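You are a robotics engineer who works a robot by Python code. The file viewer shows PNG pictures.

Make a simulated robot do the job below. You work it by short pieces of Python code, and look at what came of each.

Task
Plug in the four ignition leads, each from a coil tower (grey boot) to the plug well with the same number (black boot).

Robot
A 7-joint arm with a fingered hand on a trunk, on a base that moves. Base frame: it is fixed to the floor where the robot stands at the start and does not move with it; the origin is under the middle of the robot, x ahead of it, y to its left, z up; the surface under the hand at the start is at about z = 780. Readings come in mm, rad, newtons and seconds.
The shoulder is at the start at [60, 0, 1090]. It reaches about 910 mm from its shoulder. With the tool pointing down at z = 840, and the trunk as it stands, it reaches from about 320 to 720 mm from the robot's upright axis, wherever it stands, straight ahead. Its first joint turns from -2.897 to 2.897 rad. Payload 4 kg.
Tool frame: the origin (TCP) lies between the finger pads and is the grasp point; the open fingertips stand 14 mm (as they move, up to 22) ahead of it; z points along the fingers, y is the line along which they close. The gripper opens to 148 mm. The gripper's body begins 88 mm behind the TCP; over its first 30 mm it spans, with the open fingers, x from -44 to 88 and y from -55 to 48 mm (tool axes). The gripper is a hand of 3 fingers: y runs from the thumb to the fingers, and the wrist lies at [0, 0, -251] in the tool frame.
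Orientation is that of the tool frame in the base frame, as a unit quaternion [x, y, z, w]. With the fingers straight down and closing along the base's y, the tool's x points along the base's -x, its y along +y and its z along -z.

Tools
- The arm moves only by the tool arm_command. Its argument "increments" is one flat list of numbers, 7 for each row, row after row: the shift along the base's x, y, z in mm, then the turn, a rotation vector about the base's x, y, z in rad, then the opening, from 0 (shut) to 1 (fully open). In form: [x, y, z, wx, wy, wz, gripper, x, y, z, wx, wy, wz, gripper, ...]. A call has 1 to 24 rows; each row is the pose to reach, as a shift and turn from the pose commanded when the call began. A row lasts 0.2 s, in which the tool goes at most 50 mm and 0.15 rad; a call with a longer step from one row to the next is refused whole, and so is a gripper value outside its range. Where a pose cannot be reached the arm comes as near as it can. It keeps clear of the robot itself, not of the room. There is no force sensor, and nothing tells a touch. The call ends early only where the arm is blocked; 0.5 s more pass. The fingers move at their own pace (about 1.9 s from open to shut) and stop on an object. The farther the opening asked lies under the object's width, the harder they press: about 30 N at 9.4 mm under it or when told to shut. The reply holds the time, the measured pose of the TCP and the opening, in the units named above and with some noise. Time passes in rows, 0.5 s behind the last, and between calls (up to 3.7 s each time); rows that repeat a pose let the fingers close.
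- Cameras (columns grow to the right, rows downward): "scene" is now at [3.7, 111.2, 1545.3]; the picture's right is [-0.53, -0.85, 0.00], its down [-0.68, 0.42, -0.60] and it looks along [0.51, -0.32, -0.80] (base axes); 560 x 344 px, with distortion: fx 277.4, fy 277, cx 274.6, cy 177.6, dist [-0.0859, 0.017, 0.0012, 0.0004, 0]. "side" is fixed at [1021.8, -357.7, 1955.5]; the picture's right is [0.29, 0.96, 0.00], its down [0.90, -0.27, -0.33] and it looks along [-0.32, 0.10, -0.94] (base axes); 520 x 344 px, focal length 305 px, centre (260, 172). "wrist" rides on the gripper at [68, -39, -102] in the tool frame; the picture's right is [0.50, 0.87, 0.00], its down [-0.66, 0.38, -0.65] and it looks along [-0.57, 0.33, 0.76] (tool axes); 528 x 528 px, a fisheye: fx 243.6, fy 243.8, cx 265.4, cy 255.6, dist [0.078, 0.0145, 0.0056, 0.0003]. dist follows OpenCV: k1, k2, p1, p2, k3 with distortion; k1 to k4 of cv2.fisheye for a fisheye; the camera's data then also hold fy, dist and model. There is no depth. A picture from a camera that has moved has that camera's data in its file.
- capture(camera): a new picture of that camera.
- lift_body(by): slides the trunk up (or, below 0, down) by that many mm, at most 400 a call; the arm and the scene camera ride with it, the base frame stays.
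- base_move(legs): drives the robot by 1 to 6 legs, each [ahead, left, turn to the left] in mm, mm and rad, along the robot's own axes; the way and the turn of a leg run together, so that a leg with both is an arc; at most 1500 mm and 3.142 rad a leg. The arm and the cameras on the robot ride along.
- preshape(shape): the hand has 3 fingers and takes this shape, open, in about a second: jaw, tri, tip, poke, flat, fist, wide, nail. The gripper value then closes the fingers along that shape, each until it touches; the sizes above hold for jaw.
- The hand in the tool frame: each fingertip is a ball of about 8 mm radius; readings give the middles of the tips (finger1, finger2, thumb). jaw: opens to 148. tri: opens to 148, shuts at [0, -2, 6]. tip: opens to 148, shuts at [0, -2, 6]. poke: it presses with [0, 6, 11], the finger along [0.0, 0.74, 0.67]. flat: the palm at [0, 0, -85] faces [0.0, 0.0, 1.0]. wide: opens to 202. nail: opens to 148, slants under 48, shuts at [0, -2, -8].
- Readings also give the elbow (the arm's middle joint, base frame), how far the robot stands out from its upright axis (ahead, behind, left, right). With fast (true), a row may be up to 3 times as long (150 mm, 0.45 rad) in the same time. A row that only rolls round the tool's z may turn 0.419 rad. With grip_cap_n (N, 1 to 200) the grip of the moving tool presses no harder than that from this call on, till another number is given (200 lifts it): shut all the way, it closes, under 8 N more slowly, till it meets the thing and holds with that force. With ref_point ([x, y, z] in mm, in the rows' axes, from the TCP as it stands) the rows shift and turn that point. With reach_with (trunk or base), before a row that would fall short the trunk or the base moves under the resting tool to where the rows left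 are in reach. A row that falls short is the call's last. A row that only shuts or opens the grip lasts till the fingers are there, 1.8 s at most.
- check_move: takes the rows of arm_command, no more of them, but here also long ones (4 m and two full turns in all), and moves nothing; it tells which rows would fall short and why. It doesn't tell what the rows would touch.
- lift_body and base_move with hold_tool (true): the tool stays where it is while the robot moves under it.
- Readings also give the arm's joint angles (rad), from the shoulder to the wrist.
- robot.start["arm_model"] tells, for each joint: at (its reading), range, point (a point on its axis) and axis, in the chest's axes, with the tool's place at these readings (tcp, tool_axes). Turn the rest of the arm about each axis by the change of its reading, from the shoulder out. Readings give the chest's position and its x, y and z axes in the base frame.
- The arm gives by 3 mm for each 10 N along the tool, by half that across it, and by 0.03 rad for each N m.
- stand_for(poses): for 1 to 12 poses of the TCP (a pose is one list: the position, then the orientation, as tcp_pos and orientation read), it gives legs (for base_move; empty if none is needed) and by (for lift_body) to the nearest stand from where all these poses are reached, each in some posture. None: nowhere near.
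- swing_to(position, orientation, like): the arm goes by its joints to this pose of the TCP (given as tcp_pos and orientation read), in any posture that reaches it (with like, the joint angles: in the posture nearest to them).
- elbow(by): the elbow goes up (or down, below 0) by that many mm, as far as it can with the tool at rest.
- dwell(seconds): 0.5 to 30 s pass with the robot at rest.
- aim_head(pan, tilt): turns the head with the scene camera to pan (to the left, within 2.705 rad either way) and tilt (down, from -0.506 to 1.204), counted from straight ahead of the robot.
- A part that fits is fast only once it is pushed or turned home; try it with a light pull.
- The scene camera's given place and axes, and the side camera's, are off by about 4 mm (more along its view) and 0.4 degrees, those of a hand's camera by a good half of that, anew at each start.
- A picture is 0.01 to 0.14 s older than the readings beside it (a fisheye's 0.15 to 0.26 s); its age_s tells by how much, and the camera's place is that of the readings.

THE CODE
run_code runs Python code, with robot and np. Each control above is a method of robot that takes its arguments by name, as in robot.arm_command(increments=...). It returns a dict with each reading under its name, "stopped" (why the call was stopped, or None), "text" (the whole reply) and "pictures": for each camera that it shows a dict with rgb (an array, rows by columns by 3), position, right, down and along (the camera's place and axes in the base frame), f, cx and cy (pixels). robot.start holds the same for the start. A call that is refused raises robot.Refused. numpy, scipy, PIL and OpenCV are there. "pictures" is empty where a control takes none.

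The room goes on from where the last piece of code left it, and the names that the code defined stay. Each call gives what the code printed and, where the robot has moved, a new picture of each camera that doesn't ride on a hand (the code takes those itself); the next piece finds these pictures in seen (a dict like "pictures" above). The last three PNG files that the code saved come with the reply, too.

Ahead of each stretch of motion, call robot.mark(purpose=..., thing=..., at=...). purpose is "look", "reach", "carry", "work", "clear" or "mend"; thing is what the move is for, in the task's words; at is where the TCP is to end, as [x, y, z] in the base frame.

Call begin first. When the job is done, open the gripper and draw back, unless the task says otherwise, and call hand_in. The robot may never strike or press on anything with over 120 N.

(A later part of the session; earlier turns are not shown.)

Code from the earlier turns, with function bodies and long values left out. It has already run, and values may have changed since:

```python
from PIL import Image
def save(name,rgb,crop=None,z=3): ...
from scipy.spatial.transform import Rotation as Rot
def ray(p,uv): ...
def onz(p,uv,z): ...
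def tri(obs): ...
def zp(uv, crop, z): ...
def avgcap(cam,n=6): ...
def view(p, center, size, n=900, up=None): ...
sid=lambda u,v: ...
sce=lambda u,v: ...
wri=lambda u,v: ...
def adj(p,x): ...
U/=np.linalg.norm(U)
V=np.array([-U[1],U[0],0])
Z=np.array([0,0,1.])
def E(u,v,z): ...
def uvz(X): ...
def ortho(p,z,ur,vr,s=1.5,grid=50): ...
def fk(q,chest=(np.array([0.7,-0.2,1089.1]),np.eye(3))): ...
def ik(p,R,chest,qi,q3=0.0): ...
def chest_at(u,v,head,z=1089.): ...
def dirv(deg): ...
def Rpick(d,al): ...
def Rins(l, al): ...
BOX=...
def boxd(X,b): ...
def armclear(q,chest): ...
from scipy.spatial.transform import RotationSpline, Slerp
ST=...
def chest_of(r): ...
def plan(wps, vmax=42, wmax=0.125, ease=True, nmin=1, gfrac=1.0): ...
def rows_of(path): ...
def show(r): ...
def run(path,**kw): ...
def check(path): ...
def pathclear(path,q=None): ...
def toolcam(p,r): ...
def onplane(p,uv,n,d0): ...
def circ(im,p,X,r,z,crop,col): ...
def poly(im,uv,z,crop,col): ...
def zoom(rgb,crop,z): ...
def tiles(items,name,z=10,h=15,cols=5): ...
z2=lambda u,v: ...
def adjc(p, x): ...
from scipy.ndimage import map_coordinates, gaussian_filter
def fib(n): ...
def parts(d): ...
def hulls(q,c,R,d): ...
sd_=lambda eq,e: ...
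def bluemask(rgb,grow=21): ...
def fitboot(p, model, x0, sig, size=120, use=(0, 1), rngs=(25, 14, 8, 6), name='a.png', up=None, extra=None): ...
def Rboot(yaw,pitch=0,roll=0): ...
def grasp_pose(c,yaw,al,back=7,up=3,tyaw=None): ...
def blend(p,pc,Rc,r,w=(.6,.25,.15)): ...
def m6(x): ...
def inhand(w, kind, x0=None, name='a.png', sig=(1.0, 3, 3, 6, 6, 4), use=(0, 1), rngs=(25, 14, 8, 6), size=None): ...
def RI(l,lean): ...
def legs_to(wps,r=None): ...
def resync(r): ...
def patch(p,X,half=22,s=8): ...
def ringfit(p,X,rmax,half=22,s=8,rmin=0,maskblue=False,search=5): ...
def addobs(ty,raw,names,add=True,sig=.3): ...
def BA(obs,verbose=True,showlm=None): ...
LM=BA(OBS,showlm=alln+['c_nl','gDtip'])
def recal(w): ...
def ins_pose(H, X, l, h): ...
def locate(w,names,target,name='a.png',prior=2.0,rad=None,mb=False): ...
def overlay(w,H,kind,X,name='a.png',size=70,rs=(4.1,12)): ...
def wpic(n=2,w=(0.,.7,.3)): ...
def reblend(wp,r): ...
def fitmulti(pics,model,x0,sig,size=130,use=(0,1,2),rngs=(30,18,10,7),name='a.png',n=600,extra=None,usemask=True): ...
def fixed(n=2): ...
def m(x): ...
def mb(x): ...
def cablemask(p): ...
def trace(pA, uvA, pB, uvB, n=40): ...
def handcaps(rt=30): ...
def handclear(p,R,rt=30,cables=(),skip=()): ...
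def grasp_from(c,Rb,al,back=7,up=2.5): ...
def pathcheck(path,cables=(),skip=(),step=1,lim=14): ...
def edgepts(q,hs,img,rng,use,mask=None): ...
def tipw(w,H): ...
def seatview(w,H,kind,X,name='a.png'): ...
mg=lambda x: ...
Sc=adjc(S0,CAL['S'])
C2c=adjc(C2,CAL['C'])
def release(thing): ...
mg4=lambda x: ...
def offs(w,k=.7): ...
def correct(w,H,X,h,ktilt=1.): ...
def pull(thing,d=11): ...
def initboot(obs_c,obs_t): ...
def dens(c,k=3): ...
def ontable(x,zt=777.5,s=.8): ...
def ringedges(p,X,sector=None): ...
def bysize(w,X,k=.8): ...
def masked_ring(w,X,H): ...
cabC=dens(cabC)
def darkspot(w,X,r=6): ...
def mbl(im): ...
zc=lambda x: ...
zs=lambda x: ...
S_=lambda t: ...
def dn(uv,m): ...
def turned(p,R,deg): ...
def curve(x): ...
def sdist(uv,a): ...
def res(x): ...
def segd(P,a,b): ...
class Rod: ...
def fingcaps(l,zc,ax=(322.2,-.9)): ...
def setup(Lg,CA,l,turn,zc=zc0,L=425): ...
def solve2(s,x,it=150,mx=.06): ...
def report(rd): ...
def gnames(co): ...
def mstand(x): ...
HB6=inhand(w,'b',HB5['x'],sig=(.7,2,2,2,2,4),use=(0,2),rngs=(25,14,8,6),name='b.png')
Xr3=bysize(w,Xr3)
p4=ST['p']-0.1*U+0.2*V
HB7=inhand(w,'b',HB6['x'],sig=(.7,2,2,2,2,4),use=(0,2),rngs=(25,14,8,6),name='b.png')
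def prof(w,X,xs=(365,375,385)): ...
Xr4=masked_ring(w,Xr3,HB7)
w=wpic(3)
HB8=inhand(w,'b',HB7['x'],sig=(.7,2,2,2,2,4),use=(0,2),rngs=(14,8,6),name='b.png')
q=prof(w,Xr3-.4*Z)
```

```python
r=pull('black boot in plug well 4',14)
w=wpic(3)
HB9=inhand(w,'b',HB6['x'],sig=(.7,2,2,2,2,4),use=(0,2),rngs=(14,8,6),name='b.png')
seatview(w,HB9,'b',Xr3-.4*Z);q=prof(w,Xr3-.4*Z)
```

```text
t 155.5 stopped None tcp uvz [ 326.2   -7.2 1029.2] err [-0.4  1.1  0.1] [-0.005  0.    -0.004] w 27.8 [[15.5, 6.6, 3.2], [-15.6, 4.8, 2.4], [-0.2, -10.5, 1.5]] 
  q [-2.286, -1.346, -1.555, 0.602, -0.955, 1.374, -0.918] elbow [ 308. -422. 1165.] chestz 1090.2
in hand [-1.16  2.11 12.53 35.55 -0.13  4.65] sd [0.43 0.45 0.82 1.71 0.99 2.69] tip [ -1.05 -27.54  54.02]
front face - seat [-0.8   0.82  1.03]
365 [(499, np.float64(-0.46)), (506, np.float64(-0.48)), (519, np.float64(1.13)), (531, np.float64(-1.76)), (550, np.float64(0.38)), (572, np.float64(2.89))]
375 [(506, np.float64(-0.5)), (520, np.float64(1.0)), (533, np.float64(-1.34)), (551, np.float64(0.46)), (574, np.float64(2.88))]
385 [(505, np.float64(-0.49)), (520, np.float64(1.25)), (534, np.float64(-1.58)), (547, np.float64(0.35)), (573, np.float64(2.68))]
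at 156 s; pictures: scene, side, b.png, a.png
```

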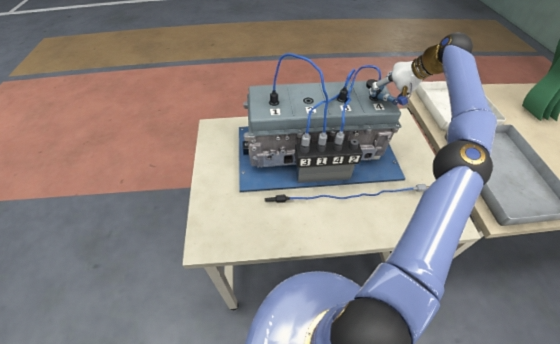

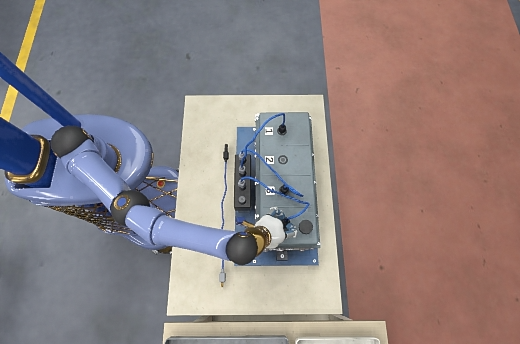

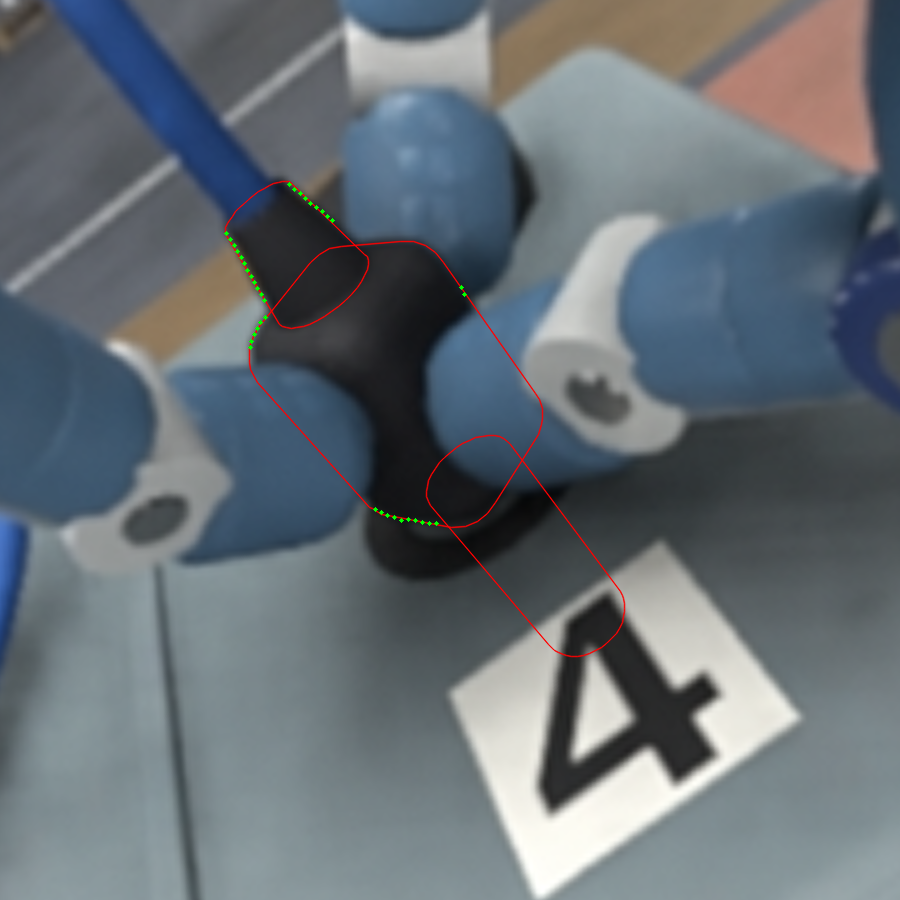

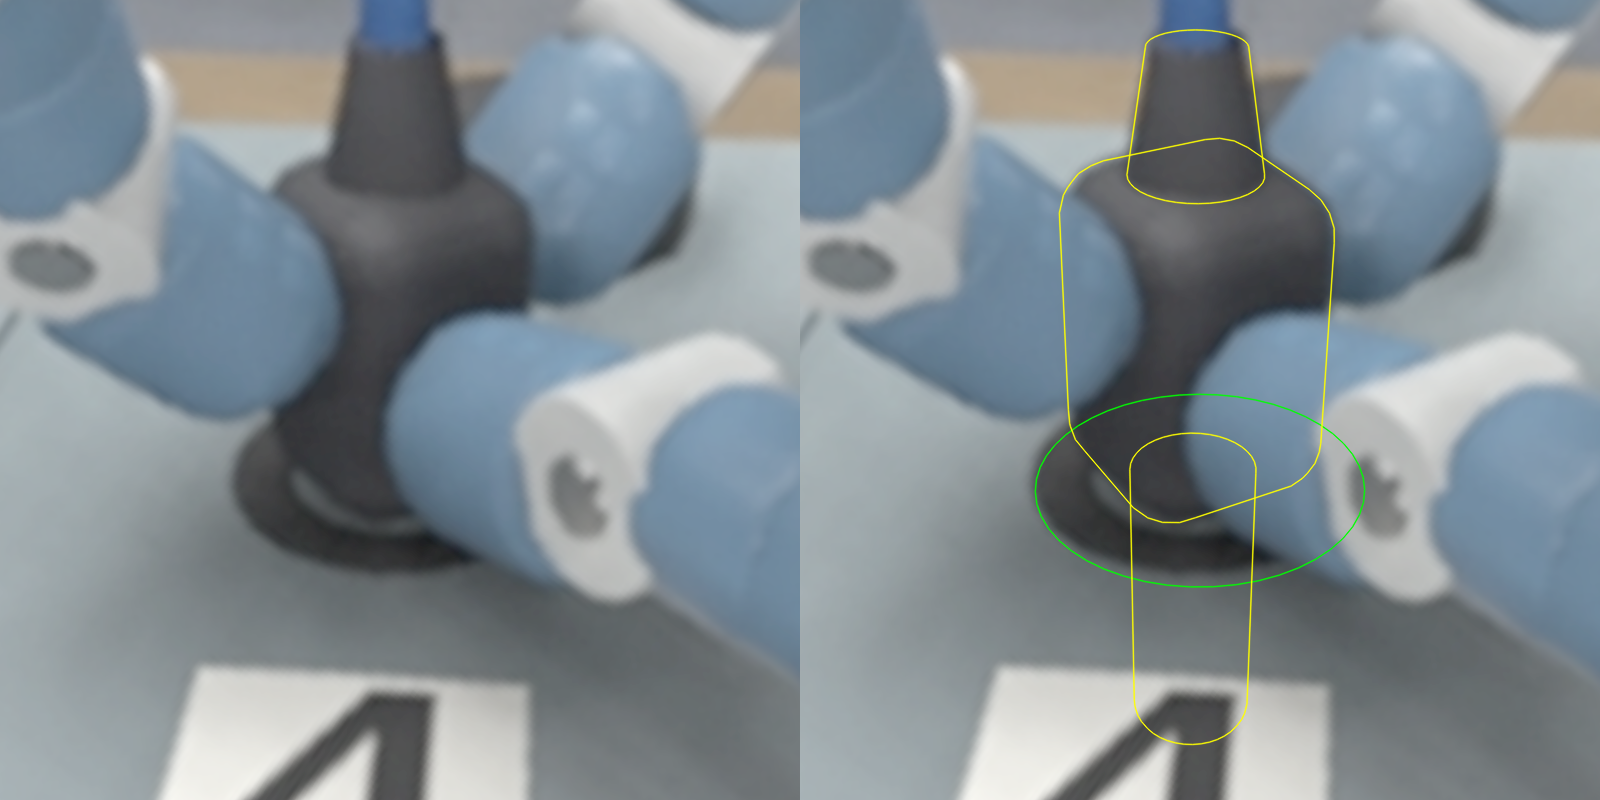

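```python
Cn,Sn=fixed(4)
xg,sd=fitmulti([Sn,Cn],mg,[480,-216,0],[5,5,5],size=110,use=(0,1),name='a.png');print(xg.round(1),sd.round(1))
xg2,sd=fitmulti([Sc,C2c],mg,[480,-216,0],[5,5,5],size=110,use=(0,1),name='b.png');print(xg2.round(1),sd.round(1))
save('c.png',Sn['rgb'],(190,100,340,300),6)
```

```text
[ 479.5 -216.2    0.1] [1.  0.6 2. ]
[ 479.4 -216.3   -0.3] [1.2 0.6 2.3]
at 156 s; pictures: a.png, b.png, c.png
```

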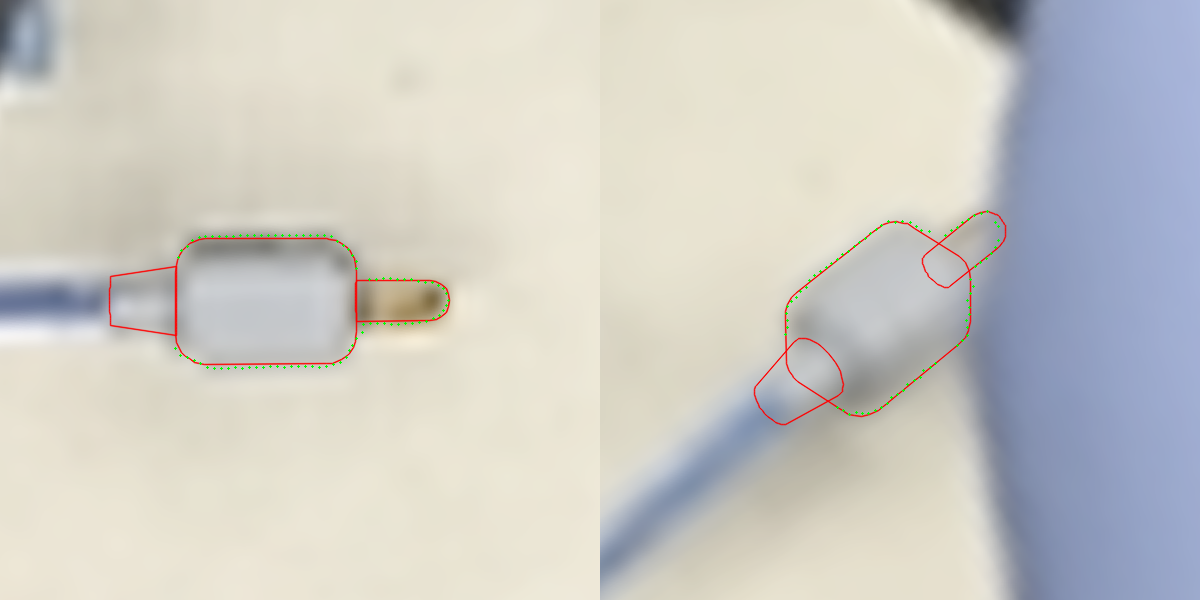

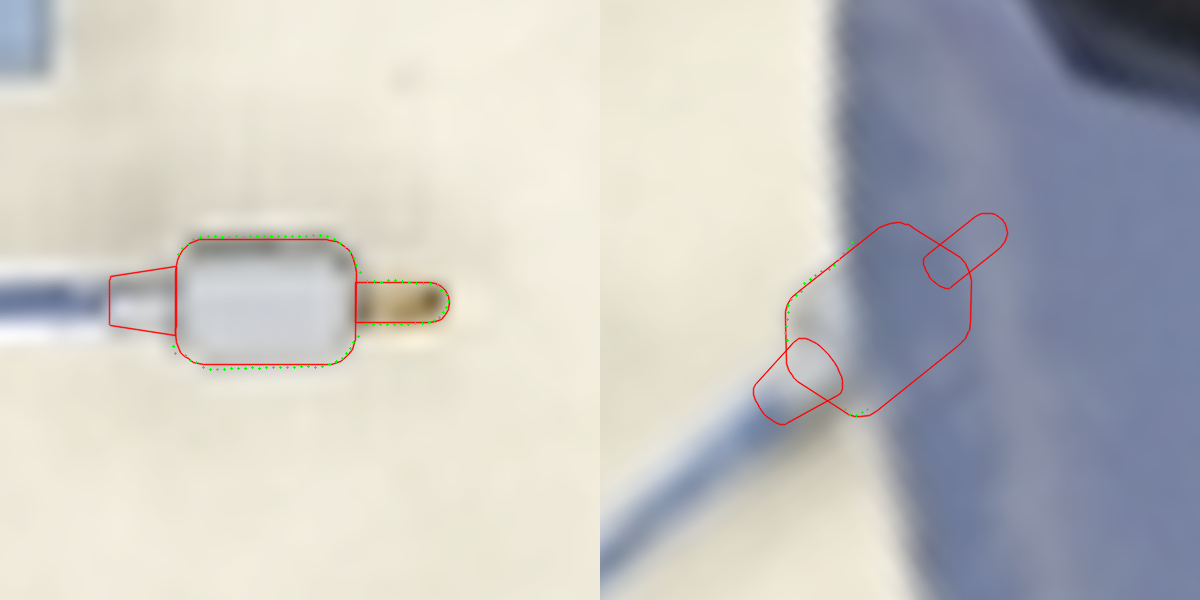

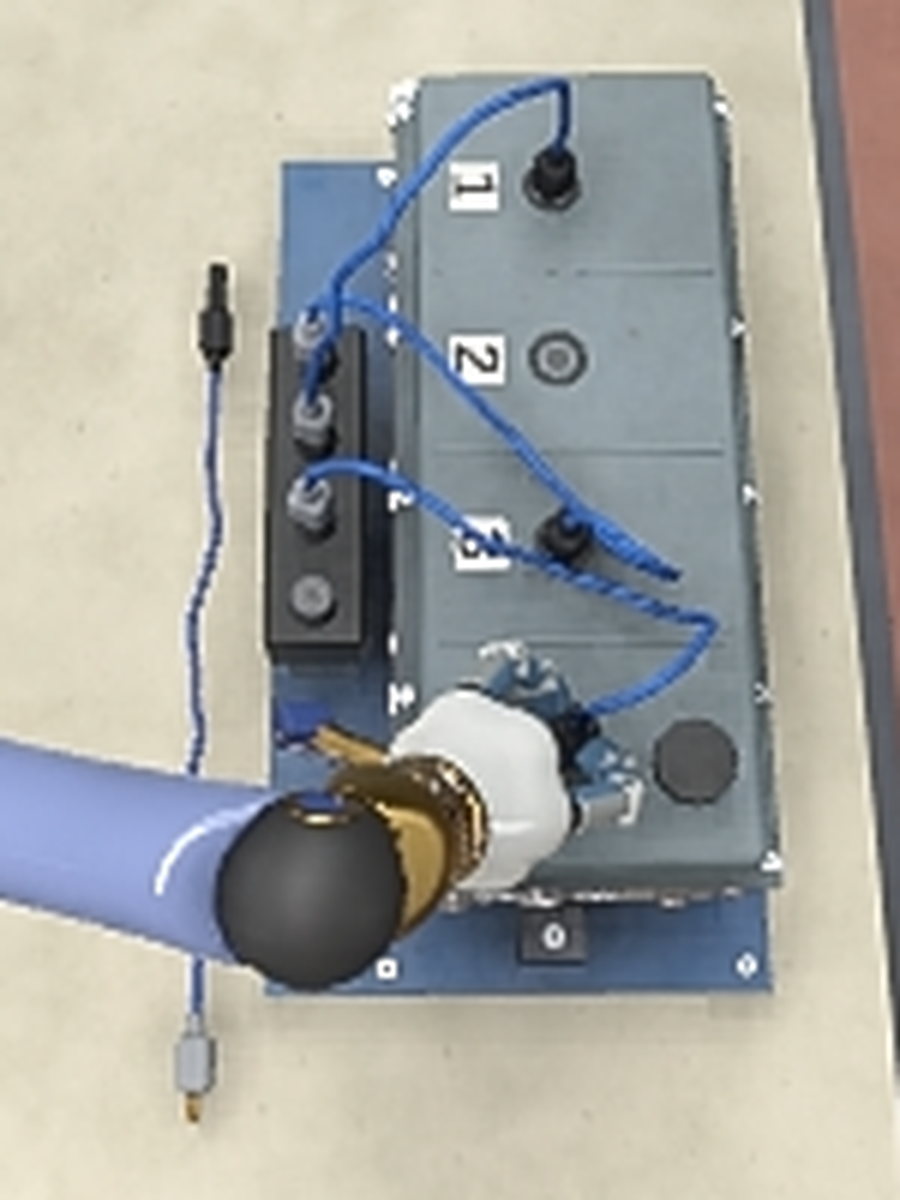

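```python
BOX['w4']=([311,-12,1000],[333,10,1047]);BOX.pop('bB',None)
pgB,RgB=grasp_pose(E(479.5,-216.2,788.7),0,41,back=8,up=3)
hovB=pgB-48*RgB[:,2]+10*Z
pc,Rc=ST['p'].copy(),ST['R'].copy()
sl=Slerp([0,1],Rot.from_matrix(np.array([Rc,RgB])))
print(uvz(hovB).round(0),uvz(hovB-251*RgB[:,2]).round(0),uvz(pgB-251*RgB[:,2]).round(0))
wps=[(pc+6*Z,Rc,.22),(pc+12*Z-35*Rc[:,2],Rc,.3),(E(400,-130,1050),S_(.28),.3),(E(440,-215,960),S_(.7),.3),(E(444,-220,880),S_(.96),.3),(hovB,RgB,.3)]
pth=plan(wps)
pathcheck(pth+[(pgB,RgB,.3)],(cabC,),lim=30)
```

```text
[ 438. -216.  846.] [ 248. -216. 1010.] [ 284. -216.  969.]
0 [ 329.  -11. 1050.] [-2.31 -1.32 -1.55  0.54 -0.94  1.42 -0.94] 0.0 341 251 {'cover': (18, 'th'), 'w4': (0, 'f2')}
1 [ 344.  -31. 1069.] [-2.27 -1.28 -1.55  0.55 -0.93  1.47 -0.96] 0.0 358 281 {'w4': (24, 'f2')}
4 [ 392. -114. 1055.] [-2.04 -1.21 -1.56  0.91 -1.09  1.54 -1.02] 0.0 401 311 {}
8 [ 428. -189. 1009.] [-1.87 -1.21 -1.56  1.34 -1.41  1.57 -1.05] 0.0 403 285 {}
12 [ 442. -218.  938.] [-1.86 -1.41 -1.56  1.65 -1.94  1.75 -1.05] 0.0 386 202 {}
16 [ 438. -216.  846.] [-1.99 -1.47 -1.89  1.73 -2.23  1.73 -0.96] 0.0 347 88 {}
17 [ 474. -216.  804.] [-2.   -1.47 -2.03  1.63 -2.23  1.57 -0.94] 0.0 342 70 {'table': (2, 'f2'), 'plate': (-1, 'f2')}
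18 rows every row is in reach
fingertips at the last pose, as now bent (base frame): [[967.0, -494.0, 800.0], [977.0, -465.0, 800.0], [981.0, -483.0, 814.0]]
at 156 s; pictures: scene, side
```

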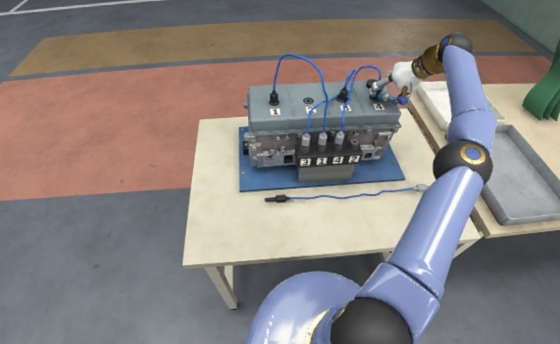

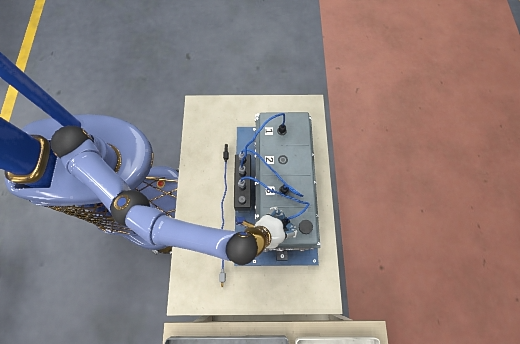

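```python
pgB,RgB=grasp_pose(E(479.5,-216.2,788.7),0,43,back=8,up=3)
print(handclear(pgB,RgB,26.5),handclear(pgB-12*RgB[:,2]+5*Z,RgB,28))
hovB=pgB-48*RgB[:,2]+10*Z
sl=Slerp([0,1],Rot.from_matrix(np.array([Rc,RgB])))
wps=[(pc+6*Z,Rc,.22),(pc+12*Z-35*Rc[:,2],Rc,.3),(E(400,-130,1050),S_(.28),.3),(E(440,-215,960),S_(.7),.3),(E(444,-220,882),S_(.96),.3),(hovB,RgB,.3)]
check(plan(wps)+[(pgB,RgB,.25)])
pc,Rc=release('black boot in plug well 4')
robot.mark(purpose='reach',thing='grey boot of lead 2',at=list(pgB))
r=run([(pc+5*Z,Rc,.22)]+plan(wps))
w=wpic()
xg,sd=fitboot(w,mg4,[479.5,-216.2,788.5,0],np.array([5,5,1.2,5.]),size=100,rngs=(40,25,14,8));print(xg.round(2),sd.round(2),offs(w).round(1))
Image.fromarray(w['rgb']).resize((1056,1056),Image.LANCZOS).save('c.png')
```

```text
{'table': (3, 'f1'), 'plate': (1, 'f2')} {'table': (16, 'f2'), 'plate': (8, 'f2')}
17 rows every row is in reach
fingertips at the last pose, as now bent (base frame): [[968.0, -494.0, 800.0], [977.0, -465.0, 800.0], [982.0, -483.0, 813.0]]
t 156.3 stopped None tcp uvz [ 326.    -7.4 1029.8] err [-0.5  0.8  0.7] [-0.005  0.    -0.004] w 27.2 [[16.1, 6.1, 3.8], [-17.1, 5.0, 3.3], [0.2, -13.0, 1.7]] 
  q [-2.286, -1.346, -1.555, 0.604, -0.953, 1.372, -0.918] elbow [ 307. -418. 1166.] chestz 1090.6
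t 160.3 stopped None tcp uvz [ 438.5 -214.4  847.6] err [-0.6  1.8  0.7] [ 0.003 -0.005 -0.007] w 44.4 [[25.5, 15.3, 6.0], [-25.9, 15.9, 6.2], [-0.1, -29.9, 5.5]] 
  q [-2.119, -1.176, -2.19, 1.724, -1.923, 1.429, -0.822] elbow [ 339. -472. 1198.] chestz 1089.8
[ 481.39 -215.48  788.72   -0.12] [0.38 0.24 0.52 0.26] [-0.1  0.7  0.7]
at 160 s; pictures: scene, side, a.png, c.png
```

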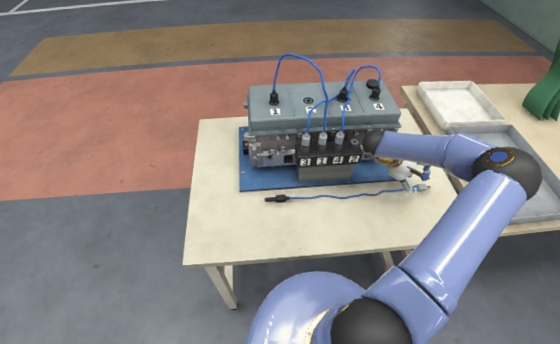

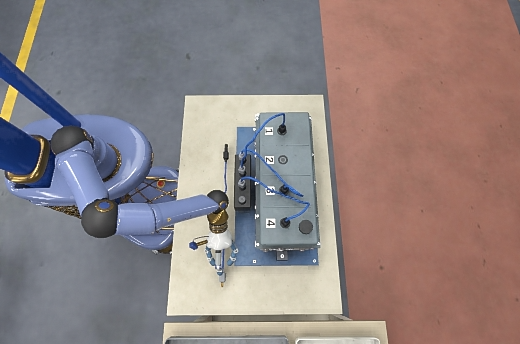

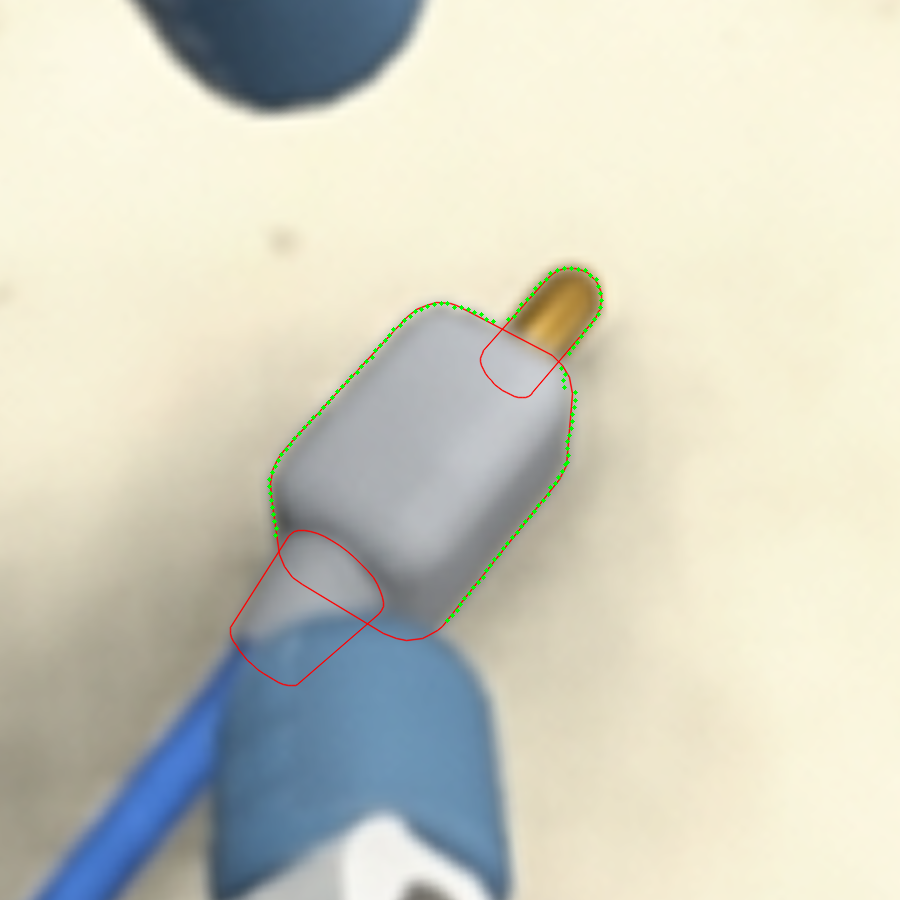

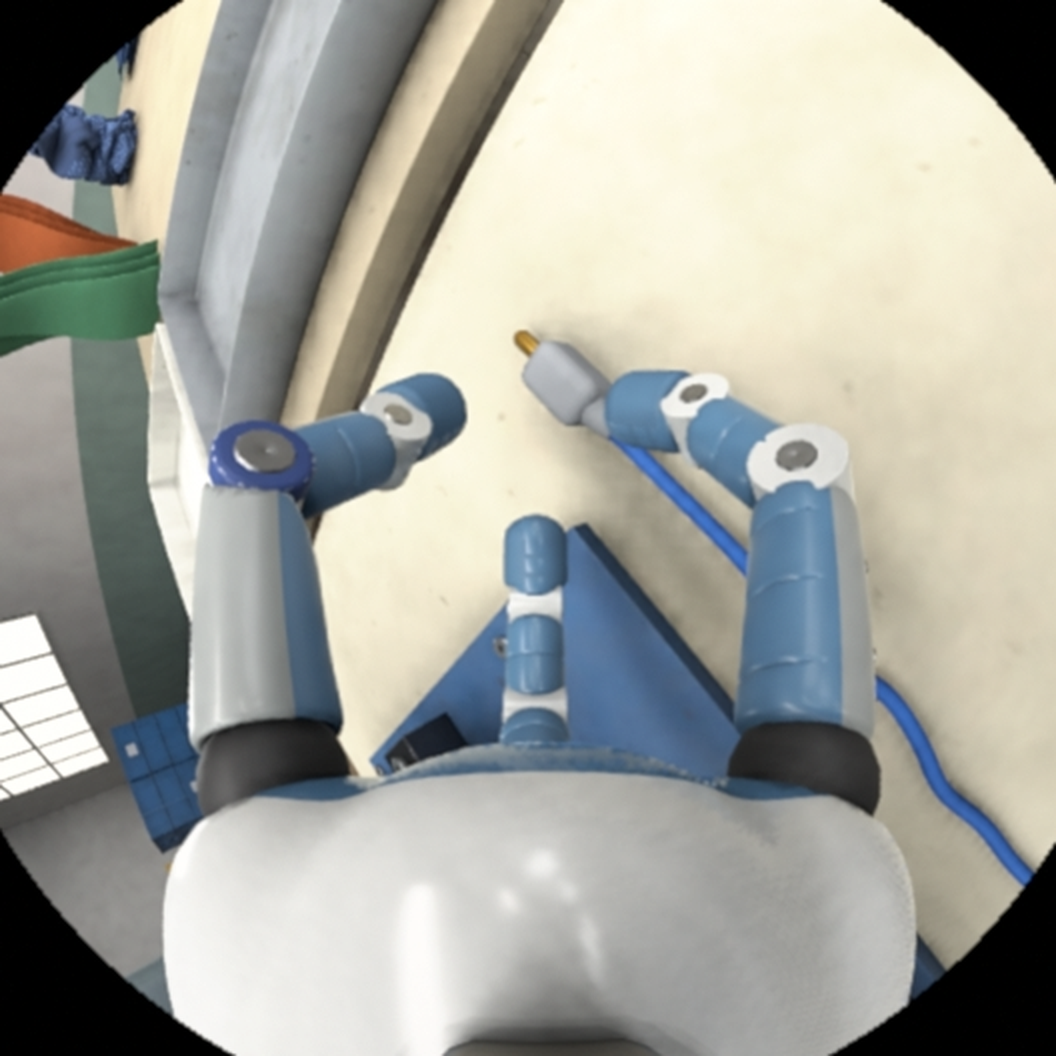

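```python
def onz(p,uv,z):
    o,d=ray(p,uv);return o+d*(z-o[2])/d[2]
for uv in((580/2,524/2),(590/2,527/2)):print([uvz(onz(w,uv,z_)).round(1) for z_ in(777.5,789)])
save('c.png',w['rgb'],(265,245,335,315),10)
Cn,Sn=fixed(4)
crS=(225,100,325,245);crC=(260,40,400,165)
save('a.png',Sn['rgb'],crS,8);save('b.png',Cn['rgb'],crC,8)
```

```text
[array([ 442.7, -169.9,  777.5]), array([ 439. , -177.5,  789. ])]
[array([ 438.4, -172.9,  777.5]), array([ 435. , -180.3,  789. ])]
at 160 s; pictures: c.png, a.png, b.png
```

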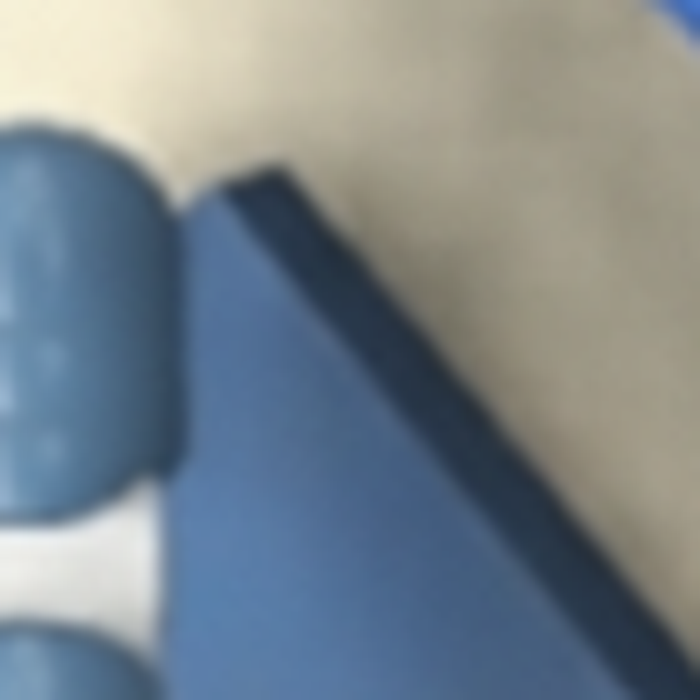

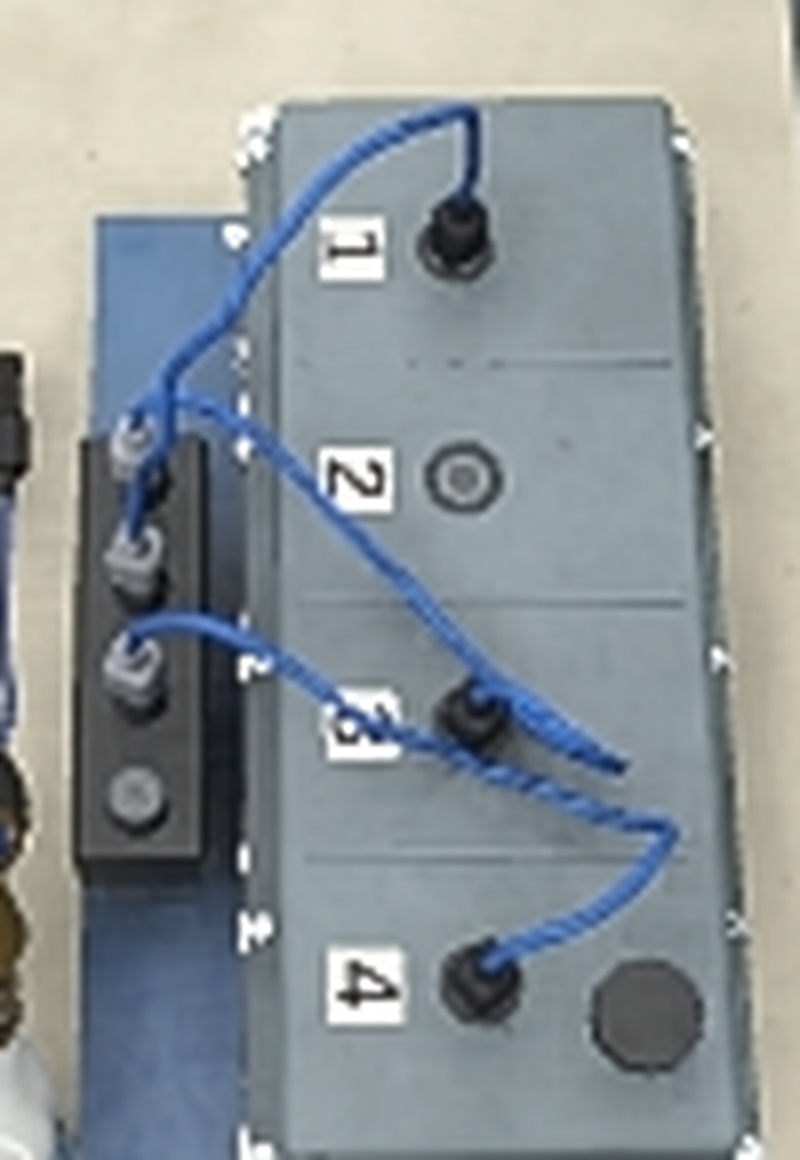

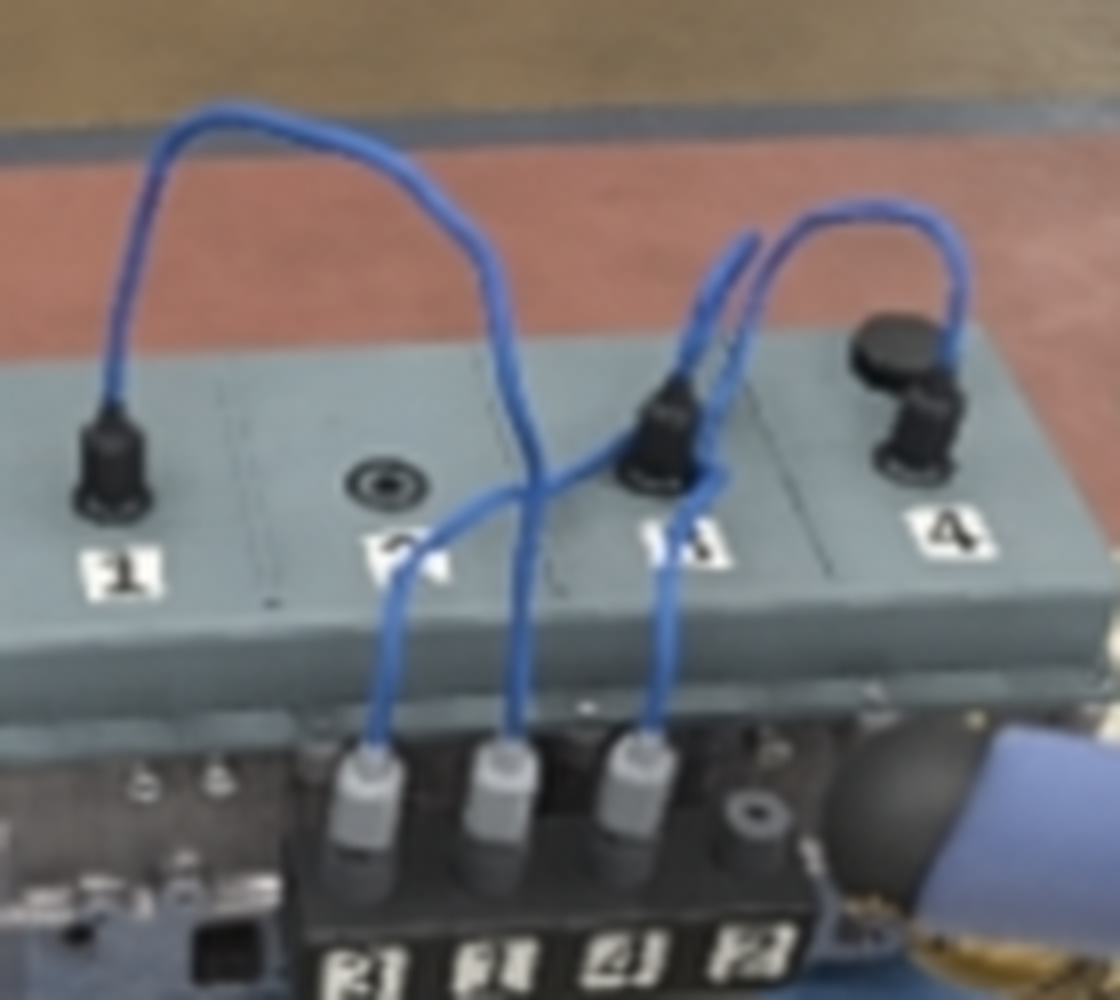

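```python
sA=[(133,640),(155,622),(200,625),(250,650),(320,695),(385,730),(480,768),(580,800),(650,822),(675,832),(650,868),(590,920),(530,948),(490,962)]
cA=[(650,738),(662,660),(668,580),(680,520),(715,480),(708,440),(735,360),(770,265),(810,222),(870,210),(930,220),(960,270),(955,330),(943,372)]
cabA=dens(trace(Sn,[zp(a,crS,8) for a in sA],Cn,[zp(a,crC,8) for a in cA],40))
sC=[(130,540),(145,480),(165,420),(178,370),(225,325),(255,265),(310,195),(380,140),(450,113),(472,115),(473,160),(466,200)]
cC=[(513,740),(522,620),(535,490),(510,380),(485,255),(430,195),(370,150),(290,127),(220,112),(170,145),(140,240),(120,340),(115,400)]
cabC=dens(trace(Sn,[zp(a,crS,8) for a in sC],Cn,[zp(a,crC,8) for a in cC],40))
for cb_ in(cabA,cabC):print(np.array([uvz(a) for a in cb_[::8]]).round(0).tolist())
pgB,RgB=grasp_pose(E(xg[0],xg[1],788.7),xg[3],43,back=8,up=3);pgB=pgB-offs(w)
robot.mark(purpose='reach',thing='grey boot of lead 2',at=list(pgB))
r=run(plan([(pgB-18*RgB[:,2]+5*Z,RgB,.28),(pgB,RgB,.26)],vmax=20)+[(pgB,RgB,.06)])
w=wpic()
HG=inhand(w,'g',[0,5,11,40,0,0],use=(0,1,2),rngs=(35,25,14,8,6))
```

```text
[[177.0, -139.0, 996.0], [184.0, -118.0, 1039.0], [192.0, -97.0, 1041.0], [207.0, -78.0, 1050.0], [216.0, -60.0, 1039.0], [224.0, -41.0, 1029.0], [230.0, -20.0, 1019.0], [237.0, 1.0, 1012.0], [244.0, 22.0, 1011.0], [254.0, 41.0, 1026.0], [265.0, 59.0, 1043.0], [282.0, 65.0, 1071.0], [302.0, 47.0, 1086.0], [315.0, 30.0, 1090.0], [321.0, 13.0, 1081.0]]
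[[132.0, -141.0, 995.0], [129.0, -135.0, 1036.0], [129.0, -127.0, 1081.0], [123.0, -121.0, 1111.0], [116.0, -115.0, 1133.0], [112.0, -102.0, 1151.0], [104.0, -93.0, 1166.0], [93.0, -86.0, 1175.0], [82.0, -76.0, 1181.0], [69.0, -65.0, 1183.0], [56.0, -53.0, 1181.0], [45.0, -39.0, 1178.0], [33.0, -23.0, 1170.0], [18.0, -5.0, 1145.0], [7.0, -0.0, 1092.0]]
t 162.9 stopped None tcp uvz [ 477.1 -215.6  804.5] err [0.7 0.5 1. ] [ 0.    -0.003 -0.003] w 24.4 [[16.0, 5.1, 3.8], [-14.9, 4.0, 4.2], [-0.1, -9.9, 0.9]] 
  q [-2.11, -1.269, -2.258, 1.621, -2.004, 1.349, -0.848] elbow [ 353. -471. 1168.] chestz 1089.7
in hand [ 0.09  4.22 11.04 38.84 -1.08  3.88] sd [0.31 0.25 0.51 0.68 0.47 1.72] tip [  0.73 -16.92  37.28]
at 163 s; pictures: scene, side, a.png
```

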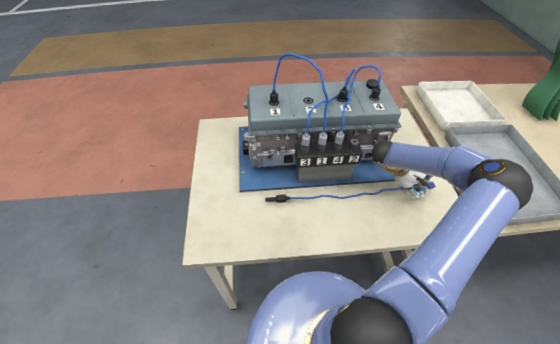

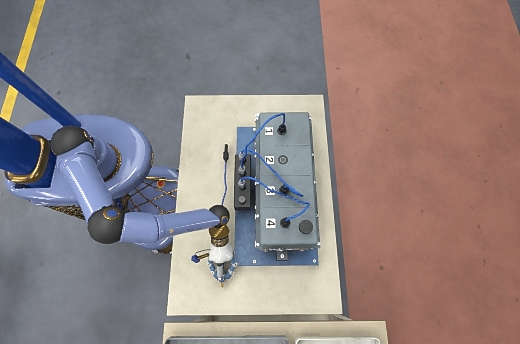

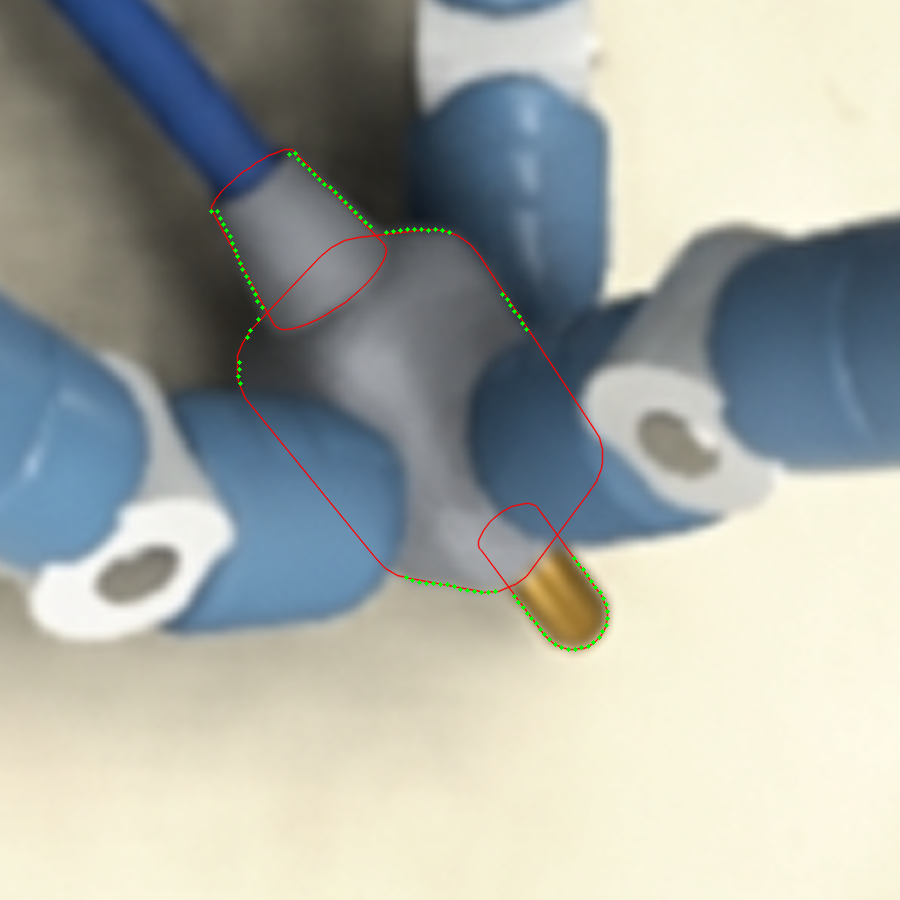

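```python
HGe=dict(HG)
for l_ in(325,335,345):
    ph,Rh=ins_pose(HG,LM['t4'],l_,-17-3);print(l_,uvz(ph).round(0),handclear(ph,Rh,17,(cabA,cabC)),handclear(ph+8*Z,Rh,26,(cabA,cabC)))
ph,Rh=ins_pose(HG,LM['t4'],335,13)
sl=Slerp([0,1],Rot.from_matrix(np.array([ST['R'],Rh])))
wps=[(ST['p']+28*Z-6*U-3*V,ST['R'],.06),(E(420,-255,950),S_(.25),.06),(E(315,-330,1110),S_(.7),.06),(E(200,-398,1225),Rh,.06)]
pth=plan(wps,vmax=36)
pathcheck(pth,(cabA,cabC),lim=25)
print([int(np.linalg.norm(p-E(32,-218,789))) for p,R,g_ in pth])
```

```text
325 [ 239. -146.  970.] {'eng': (9, 'f2'), 'cover': (21, 'f2'), 'coil': (17, 'th'), 't3': (18, 'f1'), 't4': (-2, 'th')} {'eng': (8, 'f2'), 'cover': (18, 'f2'), 'coil': (20, 'th'), 't3': (14, 'f1'), 't4': (4, 'th')}
335 [ 240. -144.  970.] {'eng': (7, 'f2'), 'cover': (16, 'f2'), 'coil': (17, 'th'), 't3': (23, 'f1'), 't4': (-1, 'th')} {'eng': (7, 'f2'), 'cover': (14, 'f2'), 'coil': (20, 'th'), 't3': (18, 'f1'), 't4': (6, 'th')}
345 [ 240. -142.  970.] {'eng': (6, 'f2'), 'cover': (12, 'f2'), 'coil': (17, 'th'), 't3': (26, 'f1'), 't4': (0, 'th')} {'eng': (6, 'f2'), 'cover': (11, 'f2'), 'coil': (20, 'th'), 't3': (22, 'f1'), 't4': (7, 'th')}
0 [ 473. -218.  822.] [-2.11 -1.22 -2.26  1.65 -1.97  1.34 -0.86] 0.0 392 88 {'plate': (23, 'f2')}
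4 [ 423. -253.  944.] [-2.   -0.73 -2.26  1.78 -1.23  1.04 -1.14] 0.0 402 233 {}
8 [ 357. -301. 1054.] [-1.78 -0.37 -2.26  1.74 -0.32  1.08 -1.72] 0.0 402 385 {}
12 [ 278. -353. 1152.] [-1.52 -0.11 -2.26  1.74  0.3   1.43 -2.03] 0.0 402 492 {}
16 [ 200. -398. 1225.] [-1.2   0.19 -2.26  1.82  0.7   1.84 -2.19] 0.0 402 551 {}
17 rows every row is in reach
fingertips at the last pose, as now bent (base frame): [[644.0, -585.0, 1227.0], [665.0, -562.0, 1227.0], [664.0, -581.0, 1220.0]]
[442, 436, 430, 425, 422, 420, 421, 423, 427, 433, 440, 449, 458, 469, 481, 495, 500]
at 163 s; pictures: scene, side
```

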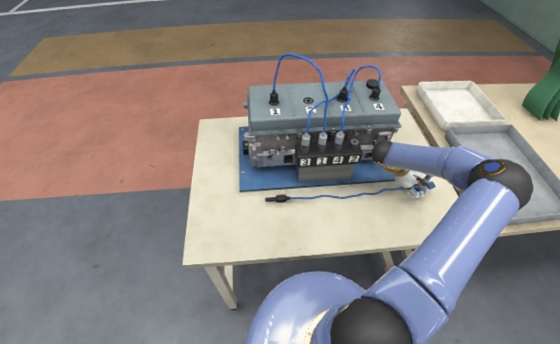

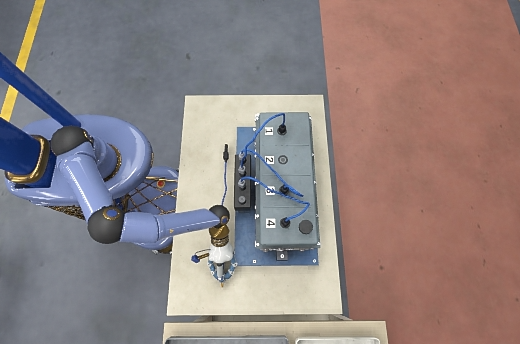

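```python
wps=[(ST['p']+28*Z-6*U-3*V,ST['R'],.06),(E(415,-265,945),S_(.27),.06),(E(300,-355,1080),S_(.72),.06),(E(213,-395,1165),S_(.98),.06),(E(200,-398,1220),Rh,.06)]
pth=plan(wps[:4],vmax=36,ease=True)
pth=plan(wps,vmax=33)
robot.mark(purpose='carry',thing='grey boot of lead 2 to coil tower 2',at=list(ph))
r=run(pth)
Cn,Sn=fixed(1);w=wpic(1)
save('a.png',Cn['rgb'],(220,60,460,290),4);save('b.png',Sn['rgb'],(120,100,300,260),6)
Image.fromarray(w['rgb']).resize((900,900),Image.LANCZOS).save('c.png')
```

```text
t 167.0 stopped None tcp uvz [ 200.1 -397.7 1222.3] err [0.1 0.3 2.3] [-0.004 -0.006 -0.003] w 22.6 [[16.4, 5.5, 3.4], [-14.9, 4.0, 4.2], [-0.3, -8.1, 0.2]] 
  q [-1.108, -1.04, -0.939, 1.834, -0.295, 1.532, -0.925] elbow [ 348. -765. 1282.] chestz 1090.3
at 169 s; pictures: scene, side, a.png, b.png, c.png
```

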